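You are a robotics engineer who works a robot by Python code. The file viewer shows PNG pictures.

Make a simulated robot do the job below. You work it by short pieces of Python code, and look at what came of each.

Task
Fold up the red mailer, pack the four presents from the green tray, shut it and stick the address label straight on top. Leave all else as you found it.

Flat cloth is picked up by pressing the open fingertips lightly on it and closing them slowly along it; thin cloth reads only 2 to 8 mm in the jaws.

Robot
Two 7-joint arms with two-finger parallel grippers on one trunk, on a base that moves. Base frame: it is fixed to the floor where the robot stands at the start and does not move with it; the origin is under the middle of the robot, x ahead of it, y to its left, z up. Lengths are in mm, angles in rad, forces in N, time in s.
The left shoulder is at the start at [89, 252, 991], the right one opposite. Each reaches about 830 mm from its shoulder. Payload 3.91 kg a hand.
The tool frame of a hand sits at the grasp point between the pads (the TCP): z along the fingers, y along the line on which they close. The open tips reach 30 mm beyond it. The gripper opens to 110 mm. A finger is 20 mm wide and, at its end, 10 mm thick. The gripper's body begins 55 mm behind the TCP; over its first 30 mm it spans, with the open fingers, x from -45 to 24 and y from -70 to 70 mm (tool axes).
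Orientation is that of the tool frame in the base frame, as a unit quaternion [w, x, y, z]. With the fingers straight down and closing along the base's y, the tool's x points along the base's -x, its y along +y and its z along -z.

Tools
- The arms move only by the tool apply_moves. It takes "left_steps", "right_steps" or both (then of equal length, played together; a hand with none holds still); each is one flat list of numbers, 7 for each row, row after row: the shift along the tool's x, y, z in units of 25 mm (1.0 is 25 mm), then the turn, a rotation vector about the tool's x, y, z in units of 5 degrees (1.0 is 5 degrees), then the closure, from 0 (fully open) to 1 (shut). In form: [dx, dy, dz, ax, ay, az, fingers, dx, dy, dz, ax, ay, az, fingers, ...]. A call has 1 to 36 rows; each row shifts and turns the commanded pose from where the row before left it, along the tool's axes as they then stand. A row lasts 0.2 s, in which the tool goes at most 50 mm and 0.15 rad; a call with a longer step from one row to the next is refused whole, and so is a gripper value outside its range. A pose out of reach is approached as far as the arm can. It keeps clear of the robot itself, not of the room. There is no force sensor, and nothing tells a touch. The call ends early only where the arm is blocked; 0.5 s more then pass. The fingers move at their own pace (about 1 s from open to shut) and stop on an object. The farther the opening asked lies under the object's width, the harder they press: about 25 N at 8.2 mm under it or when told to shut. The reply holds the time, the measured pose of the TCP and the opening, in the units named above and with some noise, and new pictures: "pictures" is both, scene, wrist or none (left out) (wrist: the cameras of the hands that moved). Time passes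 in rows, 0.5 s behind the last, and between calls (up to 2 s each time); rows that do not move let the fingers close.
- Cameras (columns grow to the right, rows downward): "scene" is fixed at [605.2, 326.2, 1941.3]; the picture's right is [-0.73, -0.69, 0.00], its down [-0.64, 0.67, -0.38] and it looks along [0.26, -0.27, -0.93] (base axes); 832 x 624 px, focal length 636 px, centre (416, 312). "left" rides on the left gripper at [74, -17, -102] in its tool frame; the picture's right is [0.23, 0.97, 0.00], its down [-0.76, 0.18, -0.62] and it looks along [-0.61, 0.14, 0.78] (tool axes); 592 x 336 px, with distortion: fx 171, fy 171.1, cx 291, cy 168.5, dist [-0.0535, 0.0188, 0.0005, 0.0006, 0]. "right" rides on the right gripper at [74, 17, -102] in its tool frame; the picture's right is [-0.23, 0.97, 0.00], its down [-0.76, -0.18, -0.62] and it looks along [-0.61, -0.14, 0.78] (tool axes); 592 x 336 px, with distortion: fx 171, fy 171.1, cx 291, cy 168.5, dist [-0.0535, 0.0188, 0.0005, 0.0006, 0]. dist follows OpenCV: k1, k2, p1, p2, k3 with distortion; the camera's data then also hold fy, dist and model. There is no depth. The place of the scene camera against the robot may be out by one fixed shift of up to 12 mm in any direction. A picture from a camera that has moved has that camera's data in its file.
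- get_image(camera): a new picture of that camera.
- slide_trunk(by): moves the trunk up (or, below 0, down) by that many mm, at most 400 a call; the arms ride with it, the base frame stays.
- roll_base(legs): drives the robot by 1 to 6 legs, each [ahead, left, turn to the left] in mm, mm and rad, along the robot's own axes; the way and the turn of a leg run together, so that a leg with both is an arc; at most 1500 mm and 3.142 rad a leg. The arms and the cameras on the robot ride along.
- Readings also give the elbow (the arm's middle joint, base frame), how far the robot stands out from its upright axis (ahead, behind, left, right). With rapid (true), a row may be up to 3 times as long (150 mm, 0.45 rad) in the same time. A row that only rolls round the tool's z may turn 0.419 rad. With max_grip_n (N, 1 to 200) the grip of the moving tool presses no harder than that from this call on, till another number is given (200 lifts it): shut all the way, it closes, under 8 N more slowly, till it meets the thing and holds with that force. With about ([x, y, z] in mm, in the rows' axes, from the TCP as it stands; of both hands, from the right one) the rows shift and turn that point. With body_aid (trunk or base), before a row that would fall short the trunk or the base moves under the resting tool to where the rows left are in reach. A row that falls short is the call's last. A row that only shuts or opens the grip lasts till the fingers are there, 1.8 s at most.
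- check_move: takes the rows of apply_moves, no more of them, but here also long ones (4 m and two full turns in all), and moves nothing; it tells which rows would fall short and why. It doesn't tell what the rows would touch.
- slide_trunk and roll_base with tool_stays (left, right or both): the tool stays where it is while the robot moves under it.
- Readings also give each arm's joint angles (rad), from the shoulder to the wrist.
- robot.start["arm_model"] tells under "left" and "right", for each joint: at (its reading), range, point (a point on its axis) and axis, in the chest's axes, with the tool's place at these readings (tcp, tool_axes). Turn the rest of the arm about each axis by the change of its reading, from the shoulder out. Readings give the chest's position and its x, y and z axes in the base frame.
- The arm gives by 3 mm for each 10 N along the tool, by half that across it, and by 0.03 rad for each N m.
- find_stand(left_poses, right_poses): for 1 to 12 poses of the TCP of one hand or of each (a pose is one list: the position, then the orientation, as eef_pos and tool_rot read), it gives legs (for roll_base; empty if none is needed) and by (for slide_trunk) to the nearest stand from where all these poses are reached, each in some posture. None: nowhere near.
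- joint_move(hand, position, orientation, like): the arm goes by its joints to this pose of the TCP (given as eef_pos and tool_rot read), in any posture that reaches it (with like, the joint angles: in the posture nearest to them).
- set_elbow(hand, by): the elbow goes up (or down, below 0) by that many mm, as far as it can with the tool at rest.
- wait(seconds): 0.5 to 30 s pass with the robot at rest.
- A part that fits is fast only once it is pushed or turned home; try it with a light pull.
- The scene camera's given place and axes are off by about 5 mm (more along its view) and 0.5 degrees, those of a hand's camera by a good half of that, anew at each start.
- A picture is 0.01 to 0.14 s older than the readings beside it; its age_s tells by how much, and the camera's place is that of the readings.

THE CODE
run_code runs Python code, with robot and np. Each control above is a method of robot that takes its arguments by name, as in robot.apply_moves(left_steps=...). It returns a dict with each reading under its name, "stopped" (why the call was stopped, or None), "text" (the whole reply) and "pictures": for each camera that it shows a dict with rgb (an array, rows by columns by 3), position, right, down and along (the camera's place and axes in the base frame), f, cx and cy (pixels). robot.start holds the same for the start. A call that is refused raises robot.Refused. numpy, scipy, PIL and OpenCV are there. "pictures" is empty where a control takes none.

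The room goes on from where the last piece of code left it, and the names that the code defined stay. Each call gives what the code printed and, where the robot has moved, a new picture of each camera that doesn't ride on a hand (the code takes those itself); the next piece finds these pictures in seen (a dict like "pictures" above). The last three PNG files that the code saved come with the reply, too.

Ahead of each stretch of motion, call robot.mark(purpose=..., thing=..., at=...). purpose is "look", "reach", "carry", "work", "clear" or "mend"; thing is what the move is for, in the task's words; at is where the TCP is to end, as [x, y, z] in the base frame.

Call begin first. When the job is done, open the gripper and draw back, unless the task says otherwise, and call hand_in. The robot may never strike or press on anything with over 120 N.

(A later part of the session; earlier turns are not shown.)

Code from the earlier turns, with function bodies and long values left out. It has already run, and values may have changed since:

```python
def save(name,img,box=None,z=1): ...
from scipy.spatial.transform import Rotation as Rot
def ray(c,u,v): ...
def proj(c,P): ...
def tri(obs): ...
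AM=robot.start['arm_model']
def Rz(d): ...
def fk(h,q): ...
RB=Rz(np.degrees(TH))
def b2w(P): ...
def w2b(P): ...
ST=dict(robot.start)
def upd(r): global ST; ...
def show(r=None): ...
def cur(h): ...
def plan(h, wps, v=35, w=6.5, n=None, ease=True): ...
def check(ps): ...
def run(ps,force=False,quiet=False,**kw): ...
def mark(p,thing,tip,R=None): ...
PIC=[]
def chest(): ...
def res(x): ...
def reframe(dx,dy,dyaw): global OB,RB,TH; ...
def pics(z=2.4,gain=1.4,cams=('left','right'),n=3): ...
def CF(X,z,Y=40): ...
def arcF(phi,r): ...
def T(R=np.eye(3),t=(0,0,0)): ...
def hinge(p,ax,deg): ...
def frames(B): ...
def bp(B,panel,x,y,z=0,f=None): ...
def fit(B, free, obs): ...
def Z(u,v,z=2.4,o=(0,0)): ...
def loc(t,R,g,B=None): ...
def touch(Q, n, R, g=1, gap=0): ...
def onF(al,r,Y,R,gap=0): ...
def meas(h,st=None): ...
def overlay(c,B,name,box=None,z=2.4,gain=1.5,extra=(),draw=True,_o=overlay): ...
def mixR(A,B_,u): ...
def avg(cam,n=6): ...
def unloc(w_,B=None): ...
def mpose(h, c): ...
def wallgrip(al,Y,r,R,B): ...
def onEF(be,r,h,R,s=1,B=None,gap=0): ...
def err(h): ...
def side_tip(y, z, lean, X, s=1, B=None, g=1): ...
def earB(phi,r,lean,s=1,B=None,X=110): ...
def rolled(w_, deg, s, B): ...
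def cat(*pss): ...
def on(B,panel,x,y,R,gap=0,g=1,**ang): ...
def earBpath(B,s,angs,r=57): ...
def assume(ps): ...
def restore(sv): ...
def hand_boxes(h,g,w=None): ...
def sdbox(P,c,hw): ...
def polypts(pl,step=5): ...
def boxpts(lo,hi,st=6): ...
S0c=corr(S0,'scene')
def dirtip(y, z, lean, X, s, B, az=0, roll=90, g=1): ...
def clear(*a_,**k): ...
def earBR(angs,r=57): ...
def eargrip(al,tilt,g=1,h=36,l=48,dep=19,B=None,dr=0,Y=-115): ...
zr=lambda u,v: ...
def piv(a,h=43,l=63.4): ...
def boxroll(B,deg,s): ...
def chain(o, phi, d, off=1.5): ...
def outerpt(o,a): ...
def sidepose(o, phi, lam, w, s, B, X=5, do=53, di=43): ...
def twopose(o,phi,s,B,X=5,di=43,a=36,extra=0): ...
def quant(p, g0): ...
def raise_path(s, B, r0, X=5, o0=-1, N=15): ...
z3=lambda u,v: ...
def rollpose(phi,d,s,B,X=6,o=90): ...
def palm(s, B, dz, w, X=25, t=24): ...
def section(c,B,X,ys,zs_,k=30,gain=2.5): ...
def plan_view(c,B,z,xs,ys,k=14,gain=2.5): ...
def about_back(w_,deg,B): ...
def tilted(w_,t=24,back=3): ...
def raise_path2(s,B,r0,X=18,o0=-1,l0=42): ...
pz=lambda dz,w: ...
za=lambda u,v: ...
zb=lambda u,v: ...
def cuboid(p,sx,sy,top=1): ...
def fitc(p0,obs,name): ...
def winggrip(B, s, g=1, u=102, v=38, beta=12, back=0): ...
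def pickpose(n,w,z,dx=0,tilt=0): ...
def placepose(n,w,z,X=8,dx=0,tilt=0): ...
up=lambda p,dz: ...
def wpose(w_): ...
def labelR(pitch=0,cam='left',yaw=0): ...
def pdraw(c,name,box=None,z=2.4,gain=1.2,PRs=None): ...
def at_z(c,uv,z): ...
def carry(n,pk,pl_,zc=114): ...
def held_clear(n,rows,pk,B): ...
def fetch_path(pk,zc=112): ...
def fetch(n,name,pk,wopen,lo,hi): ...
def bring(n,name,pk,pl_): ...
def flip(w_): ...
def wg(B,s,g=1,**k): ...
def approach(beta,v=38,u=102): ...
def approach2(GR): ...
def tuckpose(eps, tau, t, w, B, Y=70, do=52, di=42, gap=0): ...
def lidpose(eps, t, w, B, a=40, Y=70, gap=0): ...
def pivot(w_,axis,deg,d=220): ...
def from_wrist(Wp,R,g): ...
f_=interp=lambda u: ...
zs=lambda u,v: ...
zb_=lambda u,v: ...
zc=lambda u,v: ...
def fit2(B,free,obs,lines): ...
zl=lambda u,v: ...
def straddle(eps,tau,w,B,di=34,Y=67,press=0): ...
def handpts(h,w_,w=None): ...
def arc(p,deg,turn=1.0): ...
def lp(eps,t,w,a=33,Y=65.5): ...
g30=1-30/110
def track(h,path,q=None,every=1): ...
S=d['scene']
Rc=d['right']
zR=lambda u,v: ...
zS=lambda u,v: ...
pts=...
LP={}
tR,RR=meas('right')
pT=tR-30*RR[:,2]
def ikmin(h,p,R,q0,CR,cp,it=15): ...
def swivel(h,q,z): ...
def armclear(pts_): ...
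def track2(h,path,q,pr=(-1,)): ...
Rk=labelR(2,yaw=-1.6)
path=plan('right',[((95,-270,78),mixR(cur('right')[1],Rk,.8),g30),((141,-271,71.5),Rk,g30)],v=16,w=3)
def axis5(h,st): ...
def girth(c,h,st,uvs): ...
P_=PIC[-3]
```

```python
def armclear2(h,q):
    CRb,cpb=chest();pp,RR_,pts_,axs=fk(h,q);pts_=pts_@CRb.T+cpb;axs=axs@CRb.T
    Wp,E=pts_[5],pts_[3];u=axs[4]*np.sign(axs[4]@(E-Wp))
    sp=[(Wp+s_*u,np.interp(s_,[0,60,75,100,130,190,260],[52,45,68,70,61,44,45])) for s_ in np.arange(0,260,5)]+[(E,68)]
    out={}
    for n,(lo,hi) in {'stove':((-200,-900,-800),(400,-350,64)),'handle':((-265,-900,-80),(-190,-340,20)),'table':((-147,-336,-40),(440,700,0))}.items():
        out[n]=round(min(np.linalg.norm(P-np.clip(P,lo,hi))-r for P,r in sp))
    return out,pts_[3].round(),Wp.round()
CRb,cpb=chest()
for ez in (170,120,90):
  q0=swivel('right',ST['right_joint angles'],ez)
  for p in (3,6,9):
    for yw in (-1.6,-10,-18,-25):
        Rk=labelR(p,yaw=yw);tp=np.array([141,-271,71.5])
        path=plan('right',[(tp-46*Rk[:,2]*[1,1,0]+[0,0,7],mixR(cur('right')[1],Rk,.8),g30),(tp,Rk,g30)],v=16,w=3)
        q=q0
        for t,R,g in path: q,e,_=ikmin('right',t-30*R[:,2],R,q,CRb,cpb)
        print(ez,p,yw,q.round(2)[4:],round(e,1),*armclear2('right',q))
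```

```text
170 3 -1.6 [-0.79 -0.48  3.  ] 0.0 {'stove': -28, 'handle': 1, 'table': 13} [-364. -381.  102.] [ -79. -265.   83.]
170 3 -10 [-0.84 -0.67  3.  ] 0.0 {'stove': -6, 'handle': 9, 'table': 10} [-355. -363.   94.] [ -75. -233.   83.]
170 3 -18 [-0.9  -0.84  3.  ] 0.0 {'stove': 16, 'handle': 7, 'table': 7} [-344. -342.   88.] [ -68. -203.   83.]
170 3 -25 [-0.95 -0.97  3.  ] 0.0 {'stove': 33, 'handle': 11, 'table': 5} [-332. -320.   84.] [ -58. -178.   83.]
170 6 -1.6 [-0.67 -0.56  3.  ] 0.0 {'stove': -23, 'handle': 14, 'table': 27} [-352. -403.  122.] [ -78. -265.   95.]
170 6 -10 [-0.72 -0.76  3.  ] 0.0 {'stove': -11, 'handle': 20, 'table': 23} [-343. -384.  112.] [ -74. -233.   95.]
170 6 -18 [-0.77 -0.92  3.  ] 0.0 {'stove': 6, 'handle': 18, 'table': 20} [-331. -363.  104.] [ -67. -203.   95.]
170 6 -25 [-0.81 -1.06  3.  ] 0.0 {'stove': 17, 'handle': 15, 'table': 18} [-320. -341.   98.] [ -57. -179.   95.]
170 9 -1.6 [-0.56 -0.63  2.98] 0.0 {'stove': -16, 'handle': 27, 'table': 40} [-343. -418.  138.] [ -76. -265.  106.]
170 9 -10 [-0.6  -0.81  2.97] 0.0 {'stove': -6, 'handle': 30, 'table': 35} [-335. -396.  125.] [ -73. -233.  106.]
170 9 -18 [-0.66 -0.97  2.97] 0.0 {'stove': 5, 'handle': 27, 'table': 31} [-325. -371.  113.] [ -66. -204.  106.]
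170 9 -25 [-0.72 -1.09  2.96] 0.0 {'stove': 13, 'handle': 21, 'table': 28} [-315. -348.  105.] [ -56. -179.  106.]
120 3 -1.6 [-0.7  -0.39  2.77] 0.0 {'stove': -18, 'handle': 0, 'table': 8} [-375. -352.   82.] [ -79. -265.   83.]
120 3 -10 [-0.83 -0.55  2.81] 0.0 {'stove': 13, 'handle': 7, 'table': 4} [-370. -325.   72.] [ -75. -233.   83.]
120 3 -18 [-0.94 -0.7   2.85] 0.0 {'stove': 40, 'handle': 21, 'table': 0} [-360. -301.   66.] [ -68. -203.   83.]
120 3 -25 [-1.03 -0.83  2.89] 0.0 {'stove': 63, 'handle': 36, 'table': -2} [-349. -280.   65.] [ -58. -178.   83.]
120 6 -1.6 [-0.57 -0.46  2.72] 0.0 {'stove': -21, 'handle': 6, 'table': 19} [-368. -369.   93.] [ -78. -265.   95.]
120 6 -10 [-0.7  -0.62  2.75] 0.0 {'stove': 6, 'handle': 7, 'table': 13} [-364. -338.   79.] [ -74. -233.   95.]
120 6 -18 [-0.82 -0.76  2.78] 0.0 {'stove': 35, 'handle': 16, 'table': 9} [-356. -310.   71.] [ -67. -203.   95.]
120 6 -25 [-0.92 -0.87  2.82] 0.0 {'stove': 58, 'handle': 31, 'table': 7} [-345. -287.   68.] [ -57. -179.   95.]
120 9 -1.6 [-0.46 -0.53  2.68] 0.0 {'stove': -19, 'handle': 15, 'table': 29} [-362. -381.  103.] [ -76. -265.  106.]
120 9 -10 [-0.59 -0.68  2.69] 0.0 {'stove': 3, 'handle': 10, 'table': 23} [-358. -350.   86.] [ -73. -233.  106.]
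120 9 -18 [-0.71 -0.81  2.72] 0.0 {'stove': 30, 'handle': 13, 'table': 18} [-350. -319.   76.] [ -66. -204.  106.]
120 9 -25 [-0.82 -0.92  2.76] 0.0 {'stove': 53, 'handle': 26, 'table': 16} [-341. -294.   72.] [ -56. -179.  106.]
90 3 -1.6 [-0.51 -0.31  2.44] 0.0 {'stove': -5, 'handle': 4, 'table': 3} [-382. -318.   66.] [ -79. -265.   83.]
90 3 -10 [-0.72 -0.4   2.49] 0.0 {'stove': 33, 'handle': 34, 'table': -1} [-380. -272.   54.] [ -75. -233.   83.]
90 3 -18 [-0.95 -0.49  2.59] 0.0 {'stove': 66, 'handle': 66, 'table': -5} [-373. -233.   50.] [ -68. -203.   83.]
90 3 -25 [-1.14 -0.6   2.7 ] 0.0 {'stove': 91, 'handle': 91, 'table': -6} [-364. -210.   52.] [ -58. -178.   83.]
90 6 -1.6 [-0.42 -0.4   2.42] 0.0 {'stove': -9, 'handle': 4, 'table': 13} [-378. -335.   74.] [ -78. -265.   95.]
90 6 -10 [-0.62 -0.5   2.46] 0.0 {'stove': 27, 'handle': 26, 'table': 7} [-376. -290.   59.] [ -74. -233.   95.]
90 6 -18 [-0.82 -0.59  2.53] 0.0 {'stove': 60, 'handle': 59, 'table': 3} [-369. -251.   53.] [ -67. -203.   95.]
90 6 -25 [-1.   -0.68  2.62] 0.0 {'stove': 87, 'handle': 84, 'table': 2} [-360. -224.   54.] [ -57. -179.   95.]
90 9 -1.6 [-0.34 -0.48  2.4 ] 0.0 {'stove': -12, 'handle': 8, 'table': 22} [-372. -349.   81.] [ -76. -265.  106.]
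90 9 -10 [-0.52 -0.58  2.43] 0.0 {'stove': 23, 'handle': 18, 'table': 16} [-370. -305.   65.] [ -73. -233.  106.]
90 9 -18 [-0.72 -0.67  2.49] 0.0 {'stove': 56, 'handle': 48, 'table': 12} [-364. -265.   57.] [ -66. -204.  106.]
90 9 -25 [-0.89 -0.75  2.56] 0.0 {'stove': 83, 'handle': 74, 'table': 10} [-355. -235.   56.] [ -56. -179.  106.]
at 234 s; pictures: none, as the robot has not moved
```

```python
def armclear3(h,q,cpb):
    CRb=chest()[0];pp,RR_,pts_,axs=fk(h,q);pts_=pts_@CRb.T+cpb;axs=axs@CRb.T
    Wp,E=pts_[5],pts_[3];u=axs[4]*np.sign(axs[4]@(E-Wp))
    sp=[(Wp+s_*u,np.interp(s_,[0,60,75,100,130,190,260],[52,45,68,70,61,44,45])) for s_ in np.arange(0,260,5)]+[(E,68)]
    out={}
    for n,(lo,hi) in {'stove':((-200,-900,-800),(400,-350,64)),'handle':((-265,-900,-80),(-190,-340,20)),'table':((-147,-336,-40),(440,700,0))}.items():
        out[n]=round(min(np.linalg.norm(P-np.clip(P,lo,hi))-r for P,r in sp))
    return out,pts_[3].round(),round(np.linalg.norm(Wp-pts_[1]))
c0=cur('right')
for dx,dy in ((-80,0),(-120,0),(0,120),(-80,80),(-100,100),(-120,60)):
  q0=np.array(ST['right_joint angles'])
  for u_ in np.linspace(0,1,11): q0,e,_=ikmin('right',c0[0]-30*c0[1][:,2],c0[1],q0,CRb,cpb+u_*np.array([dx,dy,0]))
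  cp2=cpb+[dx,dy,0]
  for p in (3,6):
    for yw in (-1.6,-10):
        Rk=labelR(p,yaw=yw);tp=np.array([141,-271,71.5])
        path=plan('right',[(tp-46*Rk[:,2]*[1,1,0]+[0,0,7],mixR(c0[1],Rk,.8),g30),(tp,Rk,g30)],v=16,w=3)
        q=q0
        for t,R,g in path: q,e,_=ikmin('right',t-30*R[:,2],R,q,CRb,cp2)
        print(dx,dy,p,yw,q.round(2)[3:],round(e,1),*armclear3('right',q,cp2))
print(ST['robot x, y, heading'],ST['stands out'],RB.round(3))
```

```text
-80 0 3 -1.6 [ 1.29 -0.85 -0.32  3.  ] 0.0 {'stove': -10, 'handle': 10, 'table': 16} [-377. -338.  110.] 547
-80 0 3 -10 [ 1.29 -0.91 -0.5   3.  ] 0.0 {'stove': 17, 'handle': 28, 'table': 13} [-372. -315.  103.] 548
-80 0 6 -1.6 [ 1.32 -0.69 -0.42  3.  ] 0.0 {'stove': -11, 'handle': 19, 'table': 29} [-368. -362.  129.] 542
-80 0 6 -10 [ 1.32 -0.74 -0.6   3.  ] 0.0 {'stove': 10, 'handle': 32, 'table': 27} [-363. -341.  121.] 543
-120 0 3 -1.6 [ 1.07 -0.97 -0.19  3.  ] 0.0 {'stove': 3, 'handle': 19, 'table': 17} [-383. -301.  118.] 581
-120 0 3 -10 [ 1.06 -1.07 -0.34  3.  ] 0.0 {'stove': 33, 'handle': 42, 'table': 15} [-380. -273.  112.] 582
-120 0 6 -1.6 [ 1.1  -0.76 -0.31  3.  ] 0.0 {'stove': -2, 'handle': 25, 'table': 31} [-376. -331.  136.] 577
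-120 0 6 -10 [ 1.1  -0.83 -0.47  3.  ] 0.0 {'stove': 24, 'handle': 42, 'table': 29} [-372. -307.  129.] 577
0 120 3 -1.6 [ 1.5  -0.71 -0.17  2.97] 0.0 {'stove': 5, 'handle': 21, 'table': 17} [-385. -288.  114.] 510
0 120 3 -10 [ 1.54 -0.77 -0.37  2.98] 0.0 {'stove': 30, 'handle': 39, 'table': 14} [-381. -273.  104.] 502
0 120 6 -1.6 [ 1.53 -0.59 -0.25  2.95] 0.0 {'stove': 3, 'handle': 28, 'table': 31} [-381. -309.  133.] 504
0 120 6 -10 [ 1.57 -0.63 -0.44  2.94] 0.0 {'stove': 27, 'handle': 43, 'table': 27} [-376. -292.  120.] 496
-80 80 3 -1.6 [ 1.21 -0.83 -0.14  3.  ] 0.0 {'stove': 8, 'handle': 23, 'table': 18} [-385. -281.  118.] 561
-80 80 3 -10 [ 1.23 -0.88 -0.33  3.  ] 0.0 {'stove': 34, 'handle': 43, 'table': 15} [-381. -264.  110.] 557
-80 80 6 -1.6 [ 1.24 -0.67 -0.23  3.  ] 0.0 {'stove': 5, 'handle': 29, 'table': 32} [-380. -307.  138.] 556
-80 80 6 -10 [ 1.27 -0.71 -0.43  3.  ] 0.0 {'stove': 28, 'handle': 45, 'table': 29} [-376. -290.  129.] 552
-100 100 3 -1.6 [ 1.06 -0.87 -0.02  2.96] 0.0 {'stove': 19, 'handle': 32, 'table': 19} [-384. -248.  124.] 583
-100 100 3 -10 [ 1.1  -0.95 -0.21  3.  ] 0.0 {'stove': 45, 'handle': 53, 'table': 17} [-382. -231.  117.] 578
-100 100 6 -1.6 [ 1.1  -0.7  -0.13  2.99] 0.0 {'stove': 15, 'handle': 36, 'table': 33} [-382. -276.  143.] 578
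-100 100 6 -10 [ 1.13 -0.75 -0.33  3.  ] 0.0 {'stove': 38, 'handle': 53, 'table': 31} [-379. -261.  135.] 573
-120 60 3 -1.6 [ 1.   -0.97 -0.05  2.98] 0.0 {'stove': 16, 'handle': 30, 'table': 19} [-384. -259.  124.] 590
-120 60 3 -10 [ 1.02 -1.06 -0.22  3.  ] 0.0 {'stove': 44, 'handle': 52, 'table': 17} [-382. -237.  117.] 588
-120 60 6 -1.6 [ 1.04 -0.76 -0.17  3.  ] 0.0 {'stove': 11, 'handle': 34, 'table': 33} [-382. -290.  143.] 585
-120 60 6 -10 [ 1.06 -0.81 -0.36  3.  ] 0.0 {'stove': 36, 'handle': 51, 'table': 30} [-378. -270.  135.] 583
[226.9, 159.5, -0.34] [559.0, 280.0, 421.0, 590.0] [[ 0.94  0.34  0.  ]
 [-0.34  0.94 -0.  ]
 [-0.    0.    1.  ]]
at 234 s; pictures: none, as the robot has not moved
```

```python
mark('reach','address label',(141,-271,72),labelR(6,yaw=-10))
r=upd(robot.roll_base(legs=[[-120,0,0]],tool_stays='both'))
print(r['text'][:300]);show();print(chest()[1].round())
d=pics(n=4)
```

```text
clock: 237.2
left_eef_pos: [632.5, 109.0, 946.5]
left_tool_rot: [0.088, -0.541, 0.826, -0.131]
left_opening: 75.5
left_joint angles: [2.091, 0.325, -2.187, 1.702, -1.752, 0.93, -0.182]
left_elbow: [554.7, 396.2, 1284.3]
right_eef_pos: [612.2, -316.0, 959.1]
right_tool_rot: [0.528, 0.628, 0.437, 0.36
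left tip [-86.7 133.6  68. ] err [-1.2 -1.1  2.3] rot [ 0.2 -0.2 -0.2] open 75.5 q [2.091, 0.325, -2.187, 1.702, -1.752, 0.93, -0.182] elb [-267.  377.  434.]
right tip [  59.7 -272.4  104. ] err [-2.3 -0.3  1.9] rot [ 0.1 -0.2 -0.3] open 30.0 q [0.815, 0.735, -0.75, 1.607, -0.372, -0.595, 2.875] elb [-428. -416.  159.]
t 237.2 stopped None
[-603.   41.  377.]
at 237 s; pictures: scene, a.png, b.png
```

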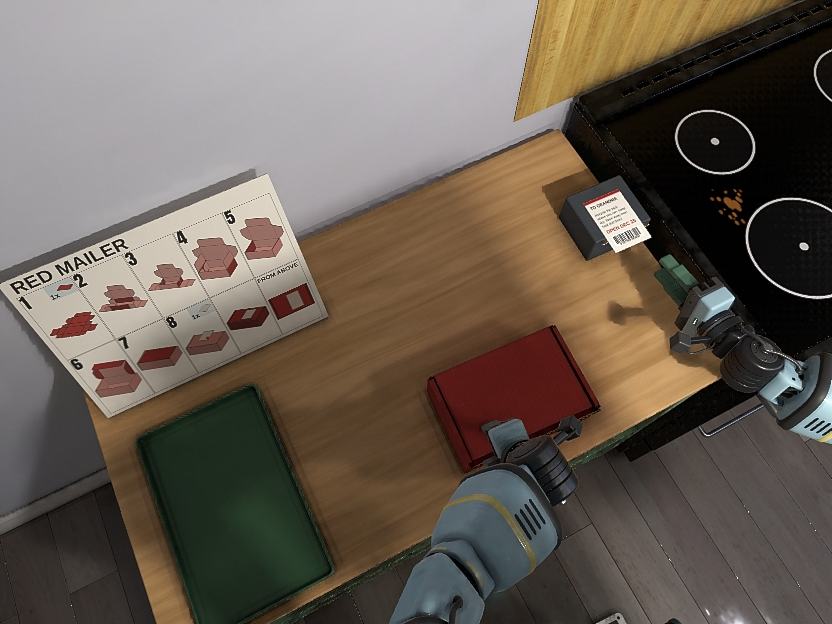

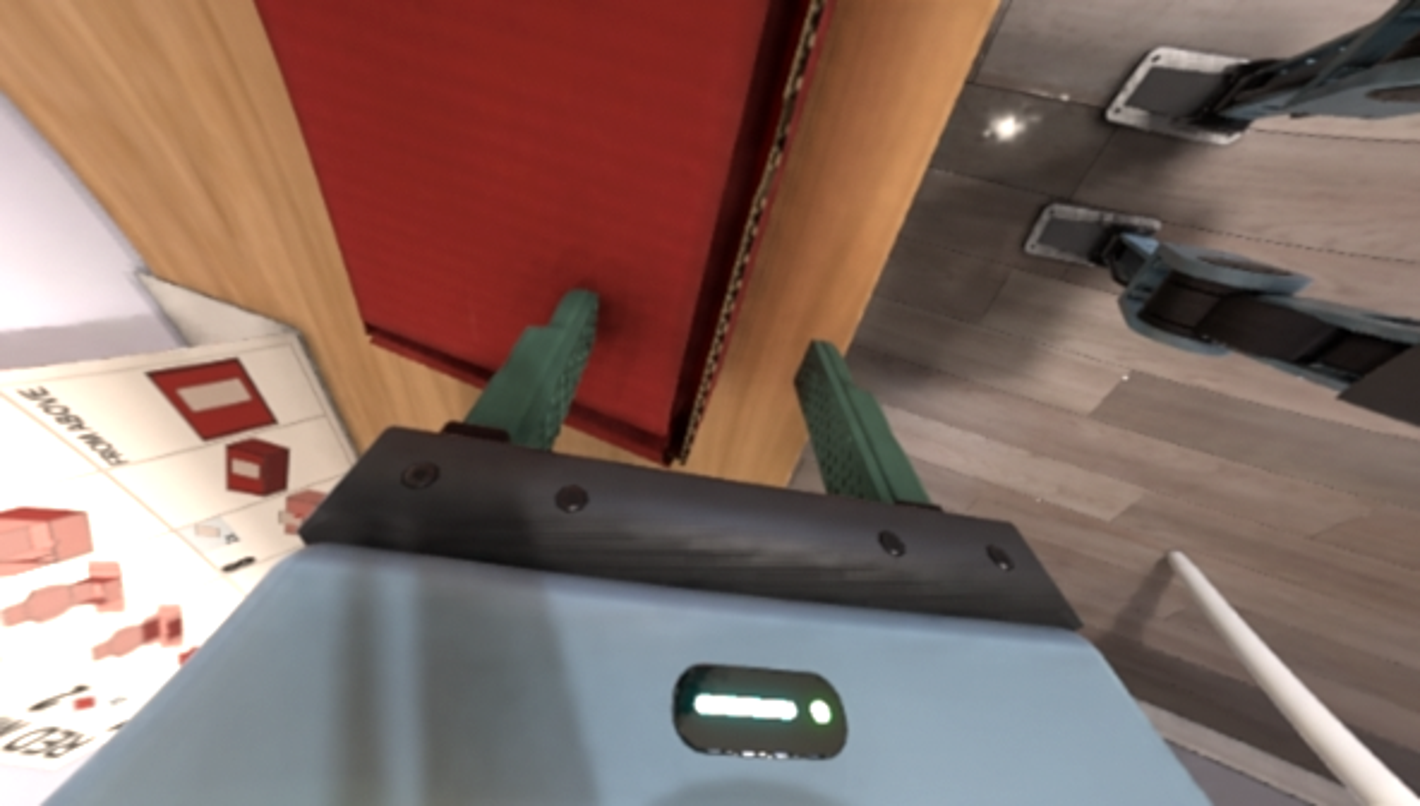

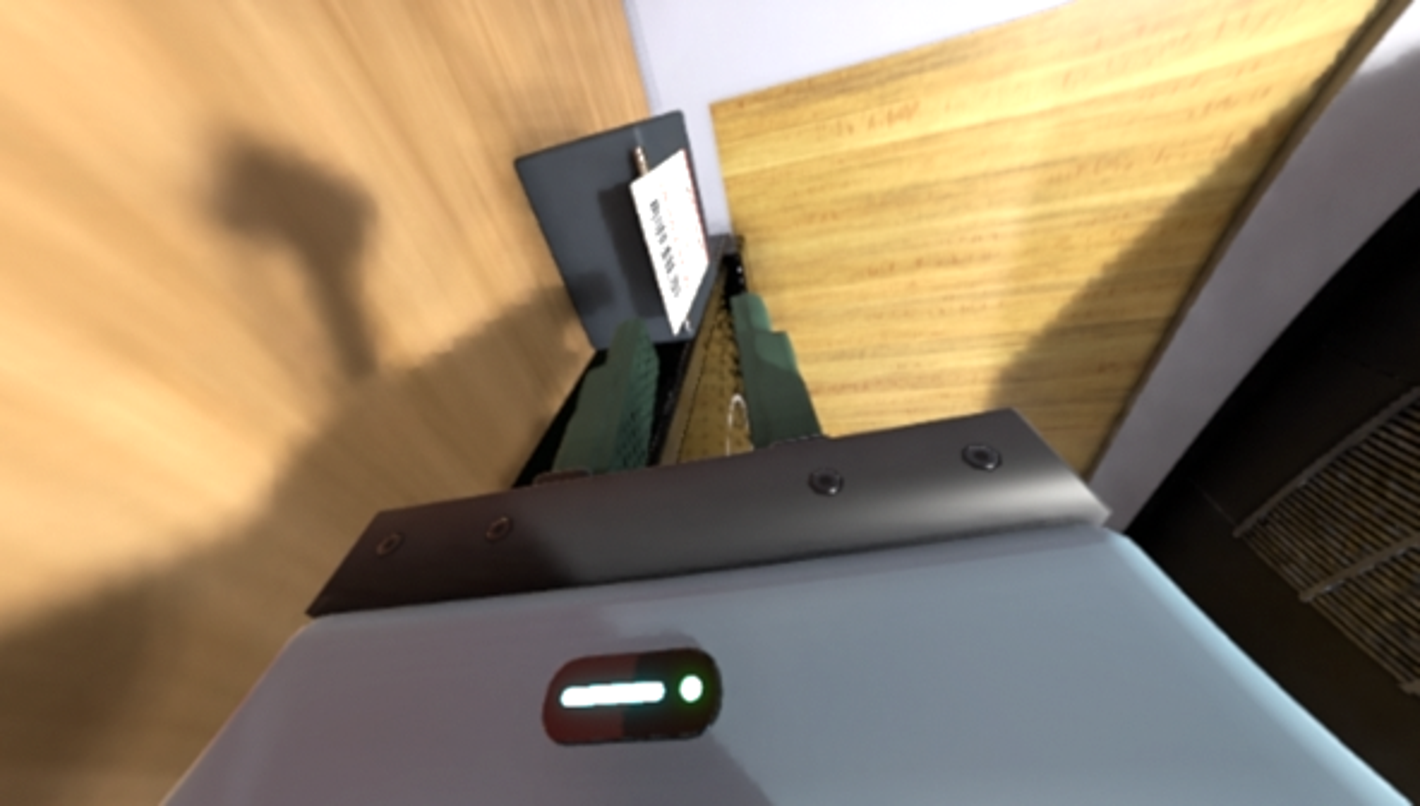

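```python
CRb,cpb=chest();c0=cur('right')
Rk=labelR(5,yaw=-11);tp=np.array([141,-271,70.0])
path=plan('right',[(tp-44*Rk[:,2]*[1,1,0]+[0,0,7],mixR(c0[1],Rk,.85),g30),(tp,Rk,g30)],v=15,w=3)
q=np.array(ST['right_joint angles'])
for t,R,g in path:
    q,e,_=ikmin('right',t-30*R[:,2],R,q,CRb,cpb);print(t.round(),q.round(2)[3:],*armclear3('right',q,cpb),clear('right',(t,R,g),None,lim=4))
mark('reach','address label',tp,Rk)
run({'right':path})
print(armclear3('right',np.array(ST['right_joint angles']),chest()[1]))
d=pics(n=4,cams=('right',))
save('b.png',d['scene']['rgb'][165:275,550:690].astype(np.uint8),z=8)
save('c.png',d['right']['rgb'][40:200,200:380].astype(np.uint8),z=6)
```

```text
[  67. -269.   97.] [ 1.56 -0.43 -0.6   2.89] {'stove': 14, 'handle': 44, 'table': 80} [-424. -405.  151.] 497 []
[  76. -266.   88.] [ 1.5  -0.53 -0.61  2.92] {'stove': 9, 'handle': 37, 'table': 65} [-418. -385.  139.] 509 []
[  86. -263.   82.] [ 1.43 -0.62 -0.62  2.96] {'stove': 11, 'handle': 34, 'table': 51} [-411. -365.  130.] 523 []
[  97. -263.   77.] [ 1.35 -0.72 -0.62  3.  ] {'stove': 17, 'handle': 35, 'table': 39} [-403. -346.  124.] 537 []
[ 109. -263.   74.] [ 1.28 -0.77 -0.58  3.  ] {'stove': 20, 'handle': 37, 'table': 32} [-396. -330.  121.] 550 []
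[ 123. -266.   71.] [ 1.19 -0.83 -0.53  3.  ] {'stove': 24, 'handle': 38, 'table': 26} [-388. -314.  120.] 564 [('tip+', 'label', 2.4)]
[ 134. -269.   70.] [ 1.11 -0.89 -0.48  3.  ] {'stove': 28, 'handle': 41, 'table': 23} [-380. -299.  121.] 575 [('tip+', 'label', 1.3)]
[ 141. -271.   70.] [ 1.07 -0.93 -0.44  3.  ] {'stove': 30, 'handle': 44, 'table': 23} [-375. -290.  122.] 581 [('tip+', 'label', 1.0), ('fin+', 'label', 3.9)]
left tip [-86.4 133.7  67.7] err [-0.9 -1.   2. ] rot [ 0.2 -0.2 -0.2] open 75.5 q [2.089, 0.325, -2.189, 1.702, -1.752, 0.93, -0.182] elb [-267.  377.  434.]
right tip [ 139.4 -271.7   72. ] err [-1.6 -0.6  2.1] rot [ 0.1  0.1 -0.3] open 30.0 q [0.831, 0.147, -0.182, 1.079, -0.948, -0.321, 2.747] elb [-383. -249.  107.]
t 239.4 stopped None
({'stove': 44, 'handle': 52, 'table': 18}, array([-383., -252.,  107.]), 580)
at 239 s; pictures: scene, a.png, b.png, c.png
```

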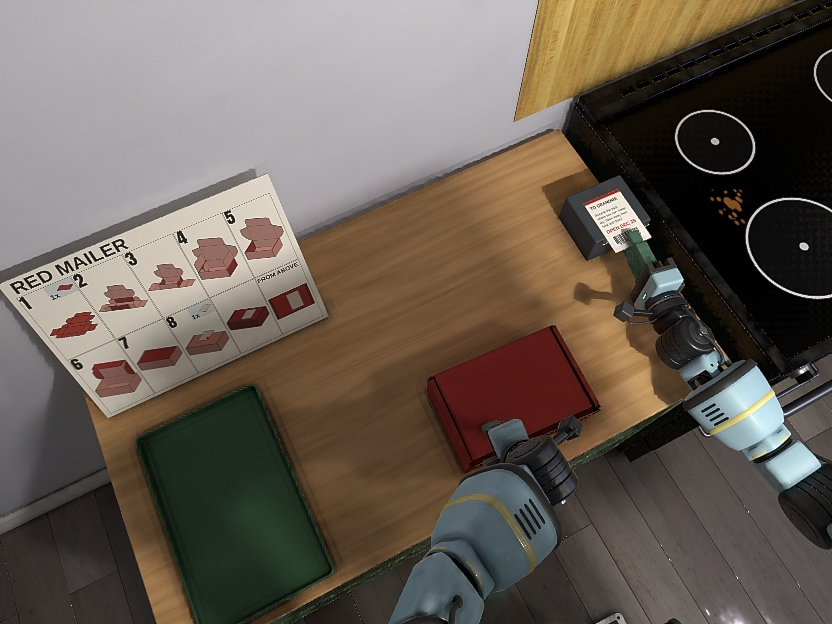

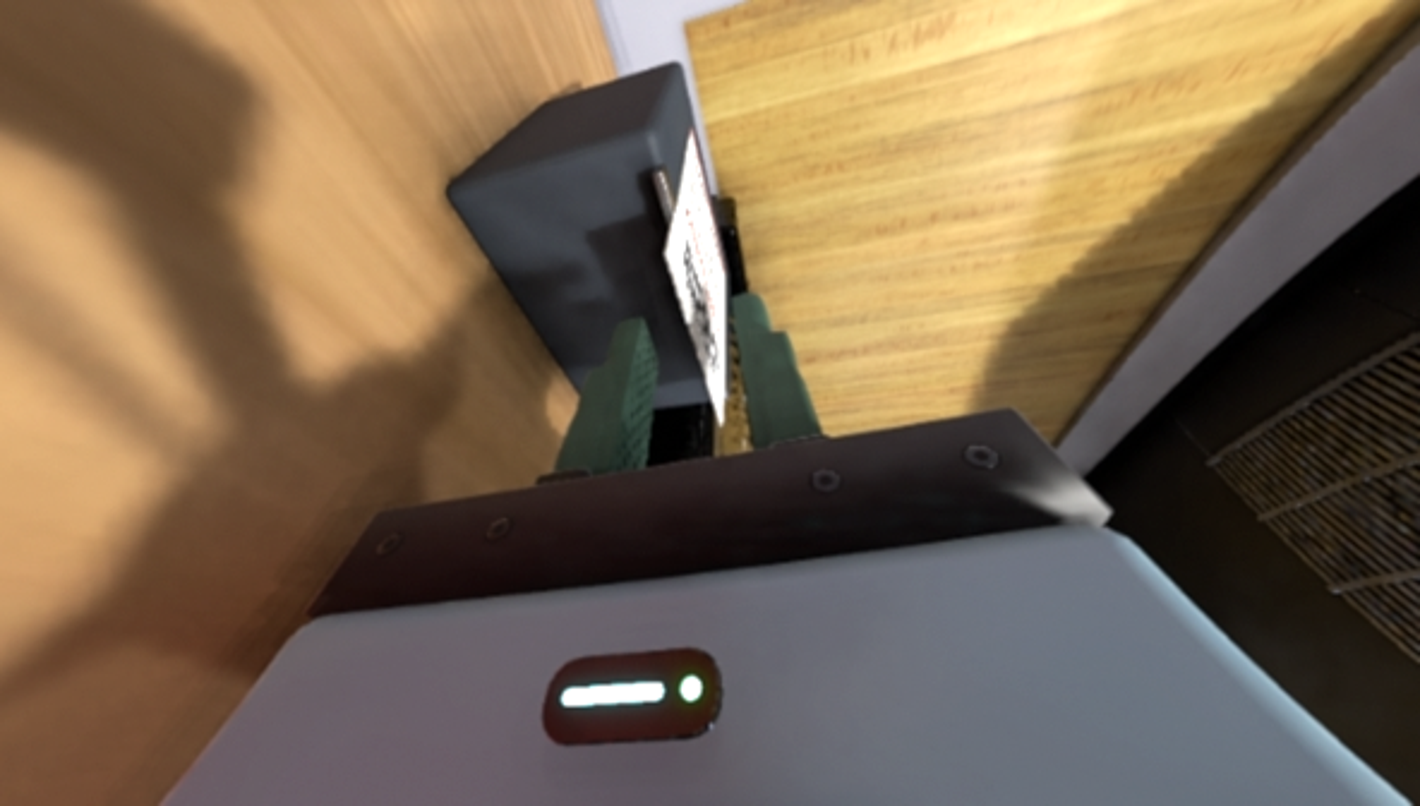

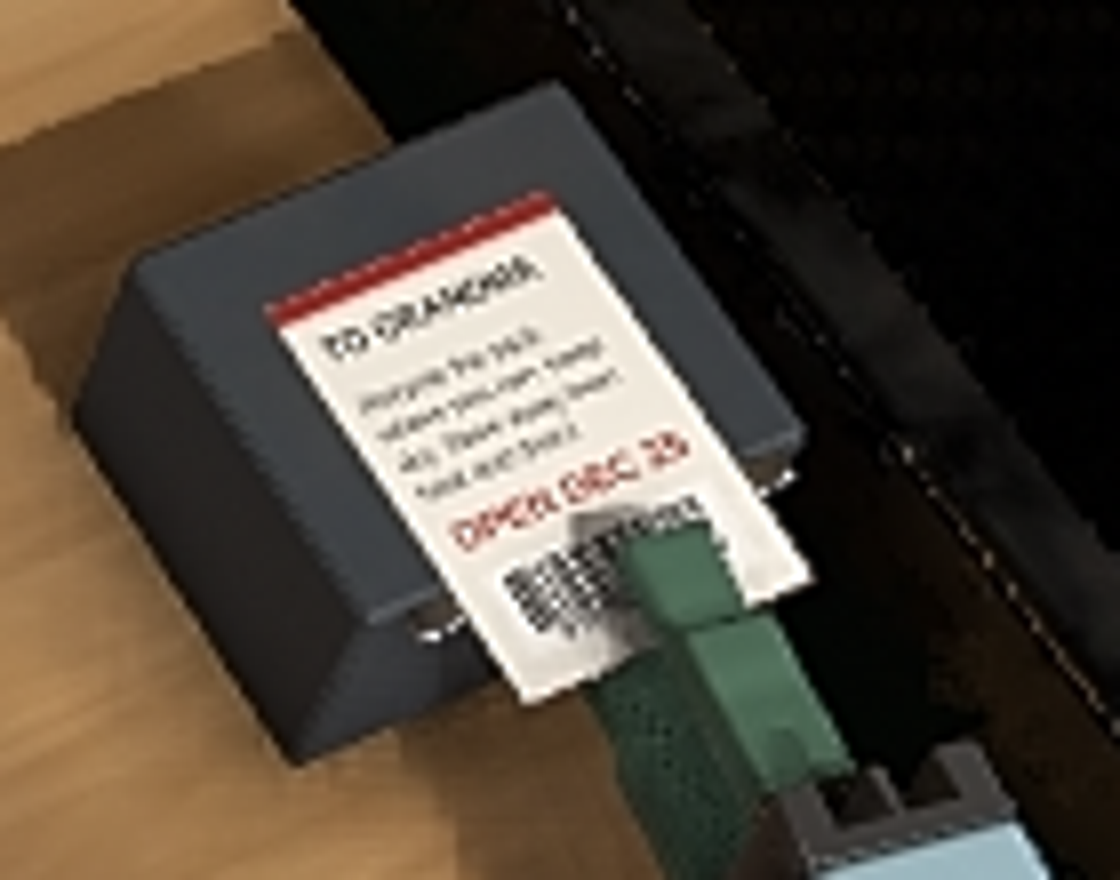

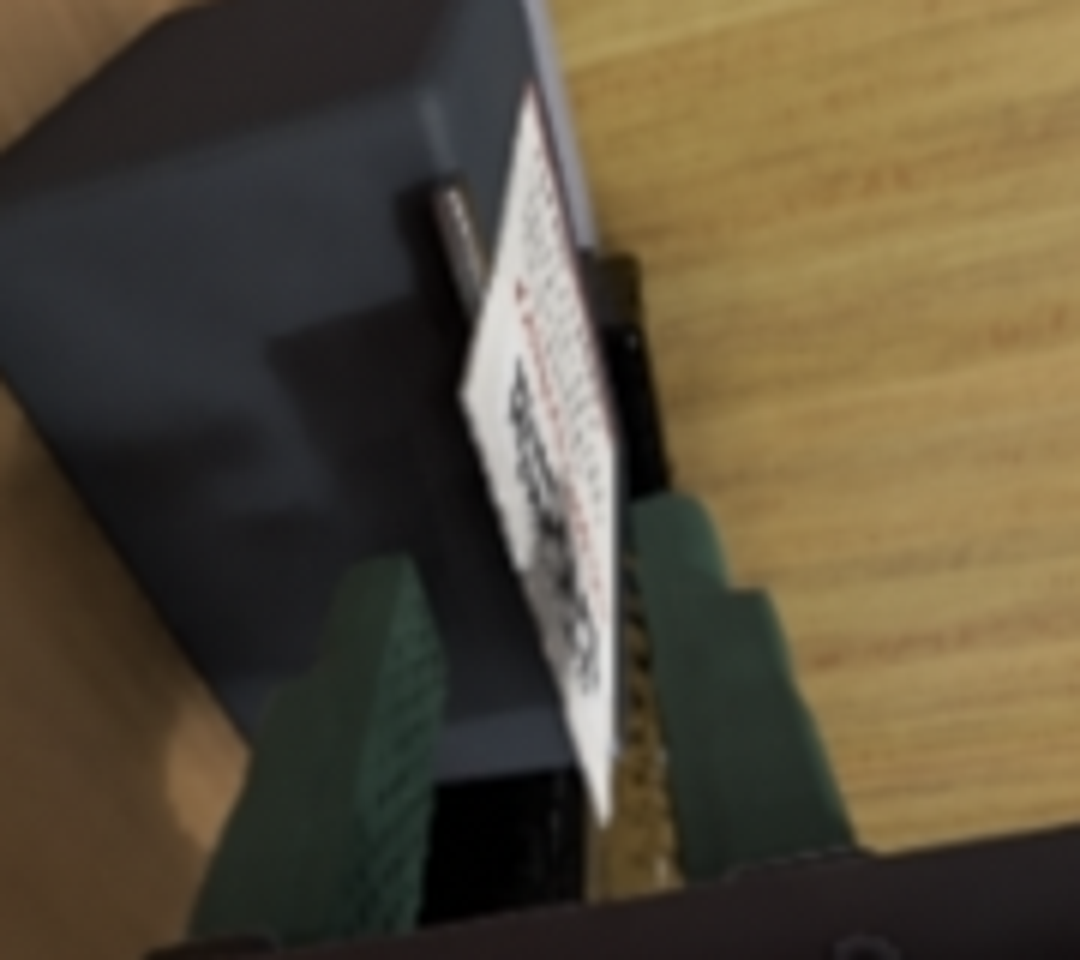

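```python
R2c=d['right'];z2=lambda u,v:Z(u,v,6,(200,40))
p2_={'nl':(459,398),'nr':(603,830),'fl':(531,80),'fr':(620,450)}
tR,RR=meas('right')
for k in p2_:
    P,e=tri([(R2c,*z2(*p2_[k])),(Rc,*zR(*pts[k][0])),(S,*zS(*pts[k][1]))]);P=w2b(P);LP[k]=P
    o,dv=ray(R2c,*z2(*p2_[k]));o=w2b(o);dv=RB.T@dv;Pr=o+dv*((P-o)@dv)
    print(k,P.round(1),e.round(1),'tool',(RR.T@(P-tR)).round(1),(RR.T@(Pr-tR)).round(1))
for s_ in (-15,15):
    print([((np.asarray(proj(R2c,b2w(tR+RR@np.array([x,s_,0]))))[0]-[200,40])*6).round() for x in (9,-9)])
```

```text
nl [ 124.5 -231.4   72.3] [0.8 1.6 2.4] tool [ 36.6  -1.8 -22.4] [ 37.4  -2.1 -22.2]
nr [ 122.8 -309.6   71.9] [1.2 0.9 2. ] tool [-40.4  -0.9  -8.7] [-39.5  -1.   -7.9]
fl [ 238.7 -235.3   73.9] [0.5 1.4 1.9] tool [55.3  9.8 89.8] [55.7  9.5 89.8]
fr [ 236.  -312.3   75.1] [0.9 1.6 0.9] tool [-20.8  12.1 102.1] [-21.6  12.2 101.8]
[array([436., 561.]), array([471., 666.])]
[array([646., 516.]), array([667., 626.])]
at 239 s; pictures: none, as the robot has not moved
```

```python
c0=cur('right')
mark('work','address label',c0[0]+[-14,3,28],c0[1])
p_=[(c0[0]+[1,0,1.0],c0[1],0.9),(c0[0]+[1,0,1.5],c0[1],1.0),(c0[0]+[1,0,1.5],c0[1],1.0)]
p_+=[(c0[0]+np.array(v),c0[1],1.0) for v in ([0,0,5],[-3,.5,11],[-7,1.5,18],[-11,2.3,24],[-14,3,28])]
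run({'right':p_})
d=pics(n=4,cams=('right',))
save('b.png',d['scene']['rgb'][165:275,550:690].astype(np.uint8),z=8)
save('c.png',d['right']['rgb'][40:200,200:380].astype(np.uint8),z=6)
```

```text
left tip [-86.5 133.7  67.9] err [-1.  -1.   2.2] rot [ 0.2 -0.2 -0.2] open 75.5 q [2.091, 0.326, -2.187, 1.703, -1.752, 0.93, -0.182] elb [-267.  377.  434.]
right tip [ 125.  -269.7  100.7] err [-2.  -1.6  2.8] rot [ 0.1  0.1 -0.3] open 0.0 q [0.791, 0.185, -0.213, 1.257, -0.703, -0.426, 2.529] elb [-397. -265.  101.]
t 241.6 stopped None
at 242 s; pictures: scene, a.png, b.png, c.png
```

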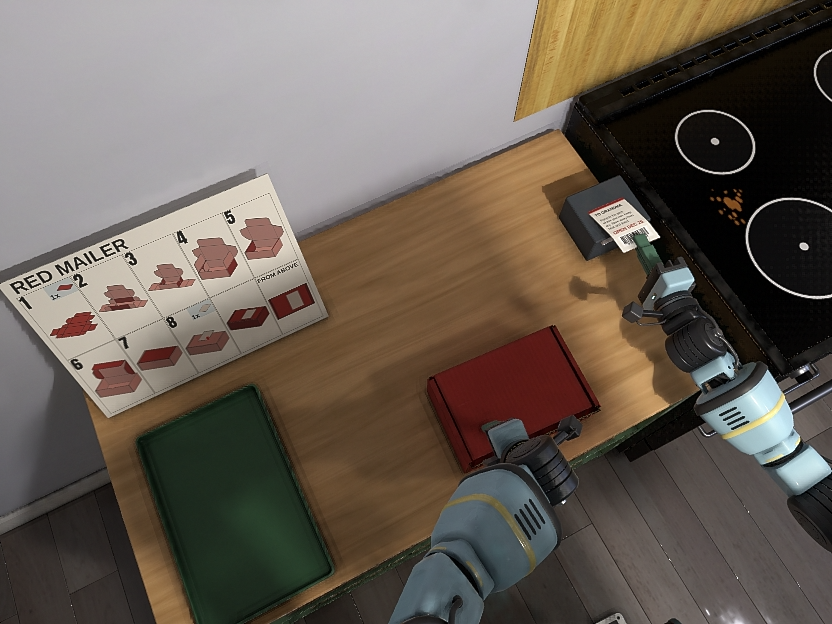

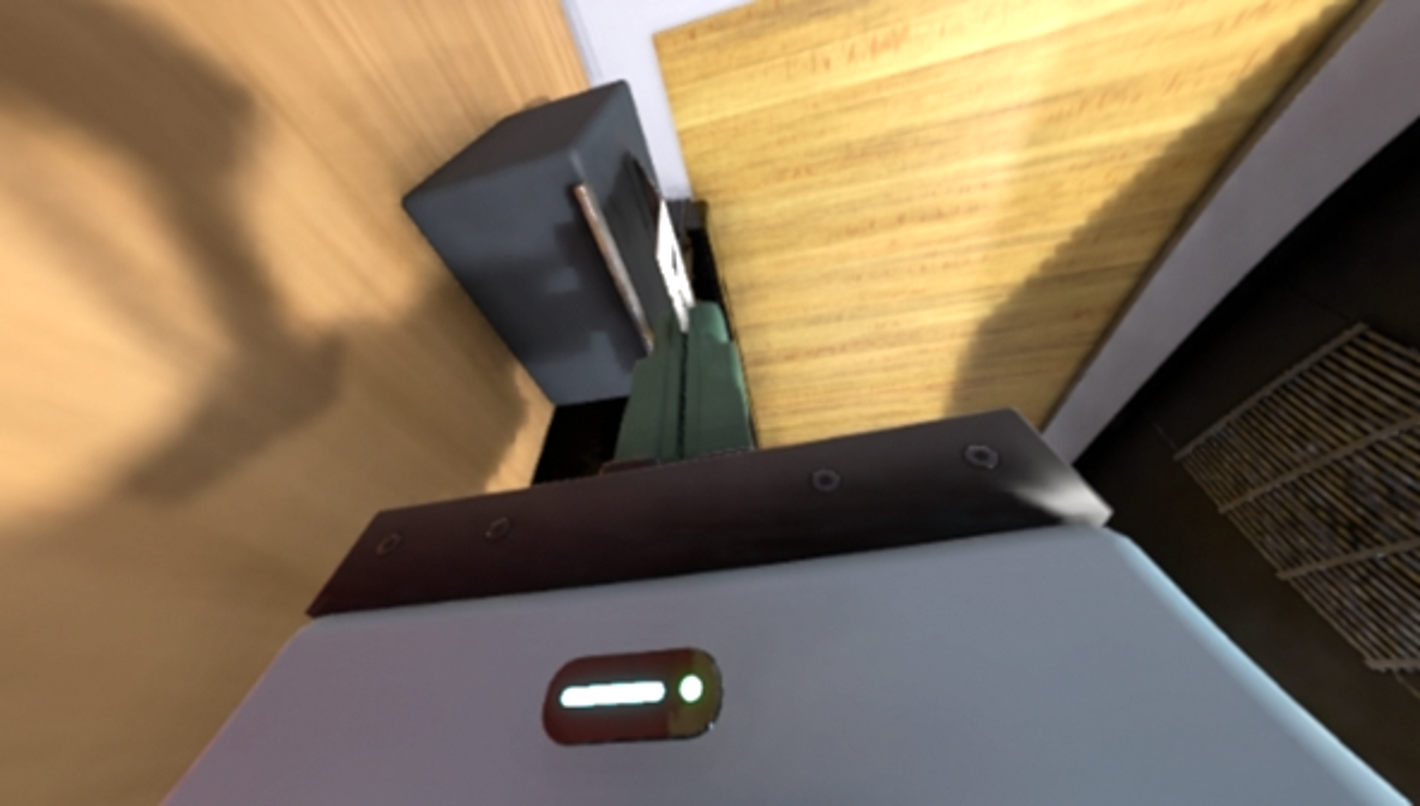

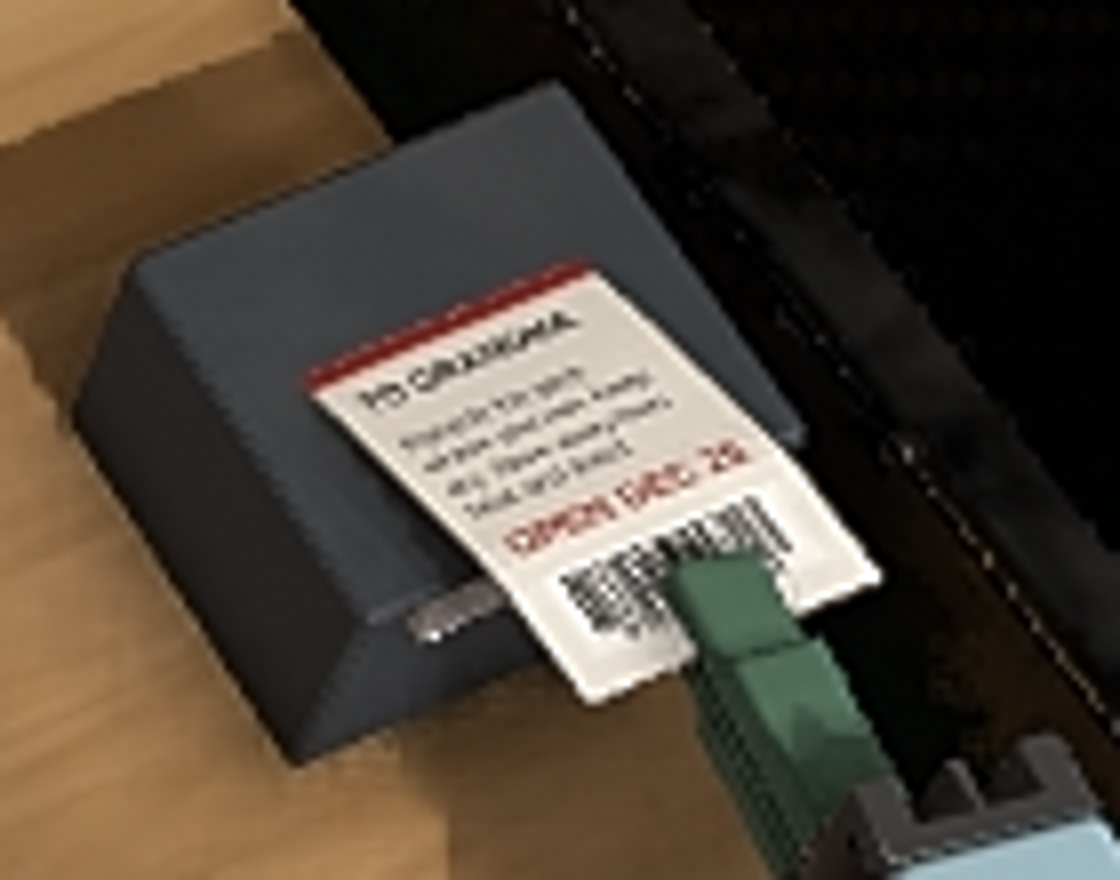

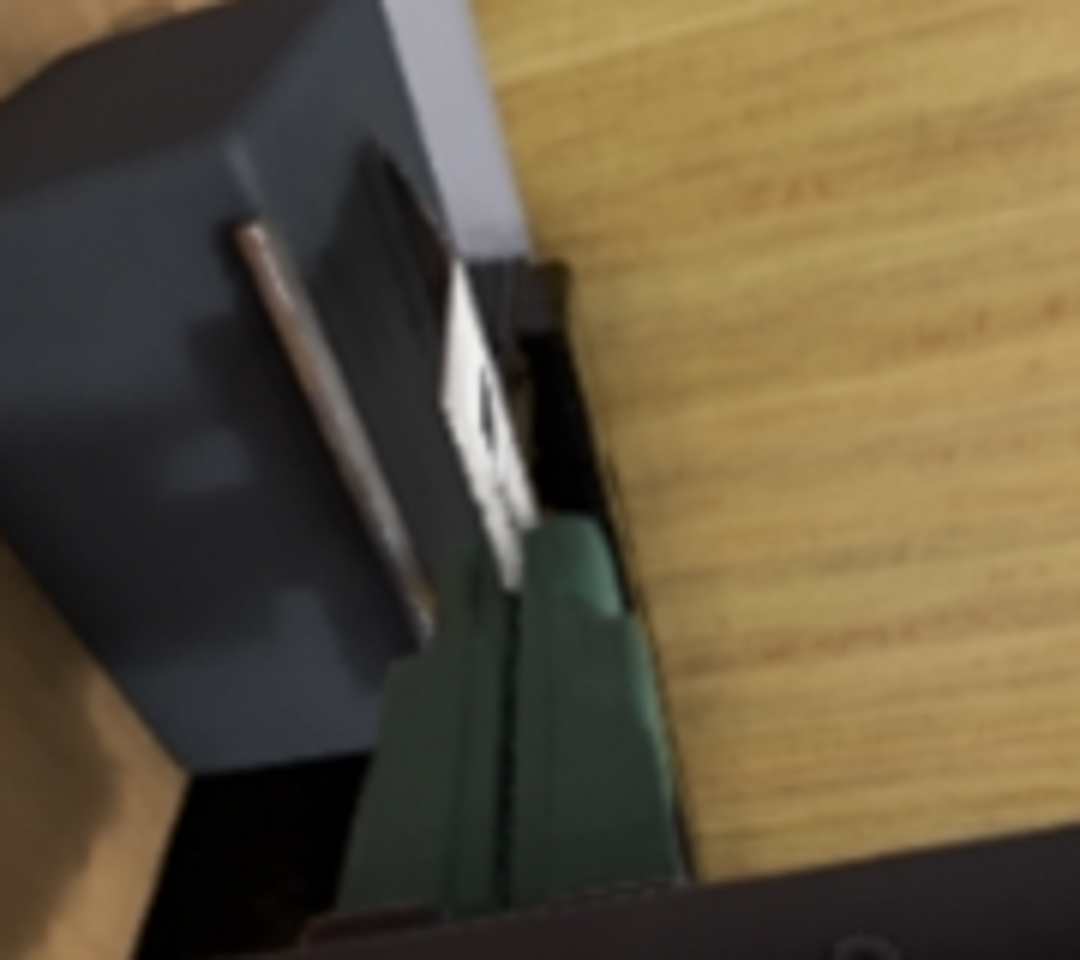

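```python
d=pics(n=10,cams=())
Lc=d['left'];S=d['scene']
save('a.png',np.clip(Lc['rgb'][135:225,40:150].astype(float)*1.1,0,255).astype(np.uint8),z=12)
save('b.png',np.clip(S['rgb'][255:365,175:335].astype(float)*1.4,0,255).astype(np.uint8),z=9)
save('c.png',np.clip(S['rgb'][310:490,410:630].astype(float)*1.8,0,255).astype(np.uint8),z=6)
```

```text
at 242 s; pictures: a.png, b.png, c.png
```

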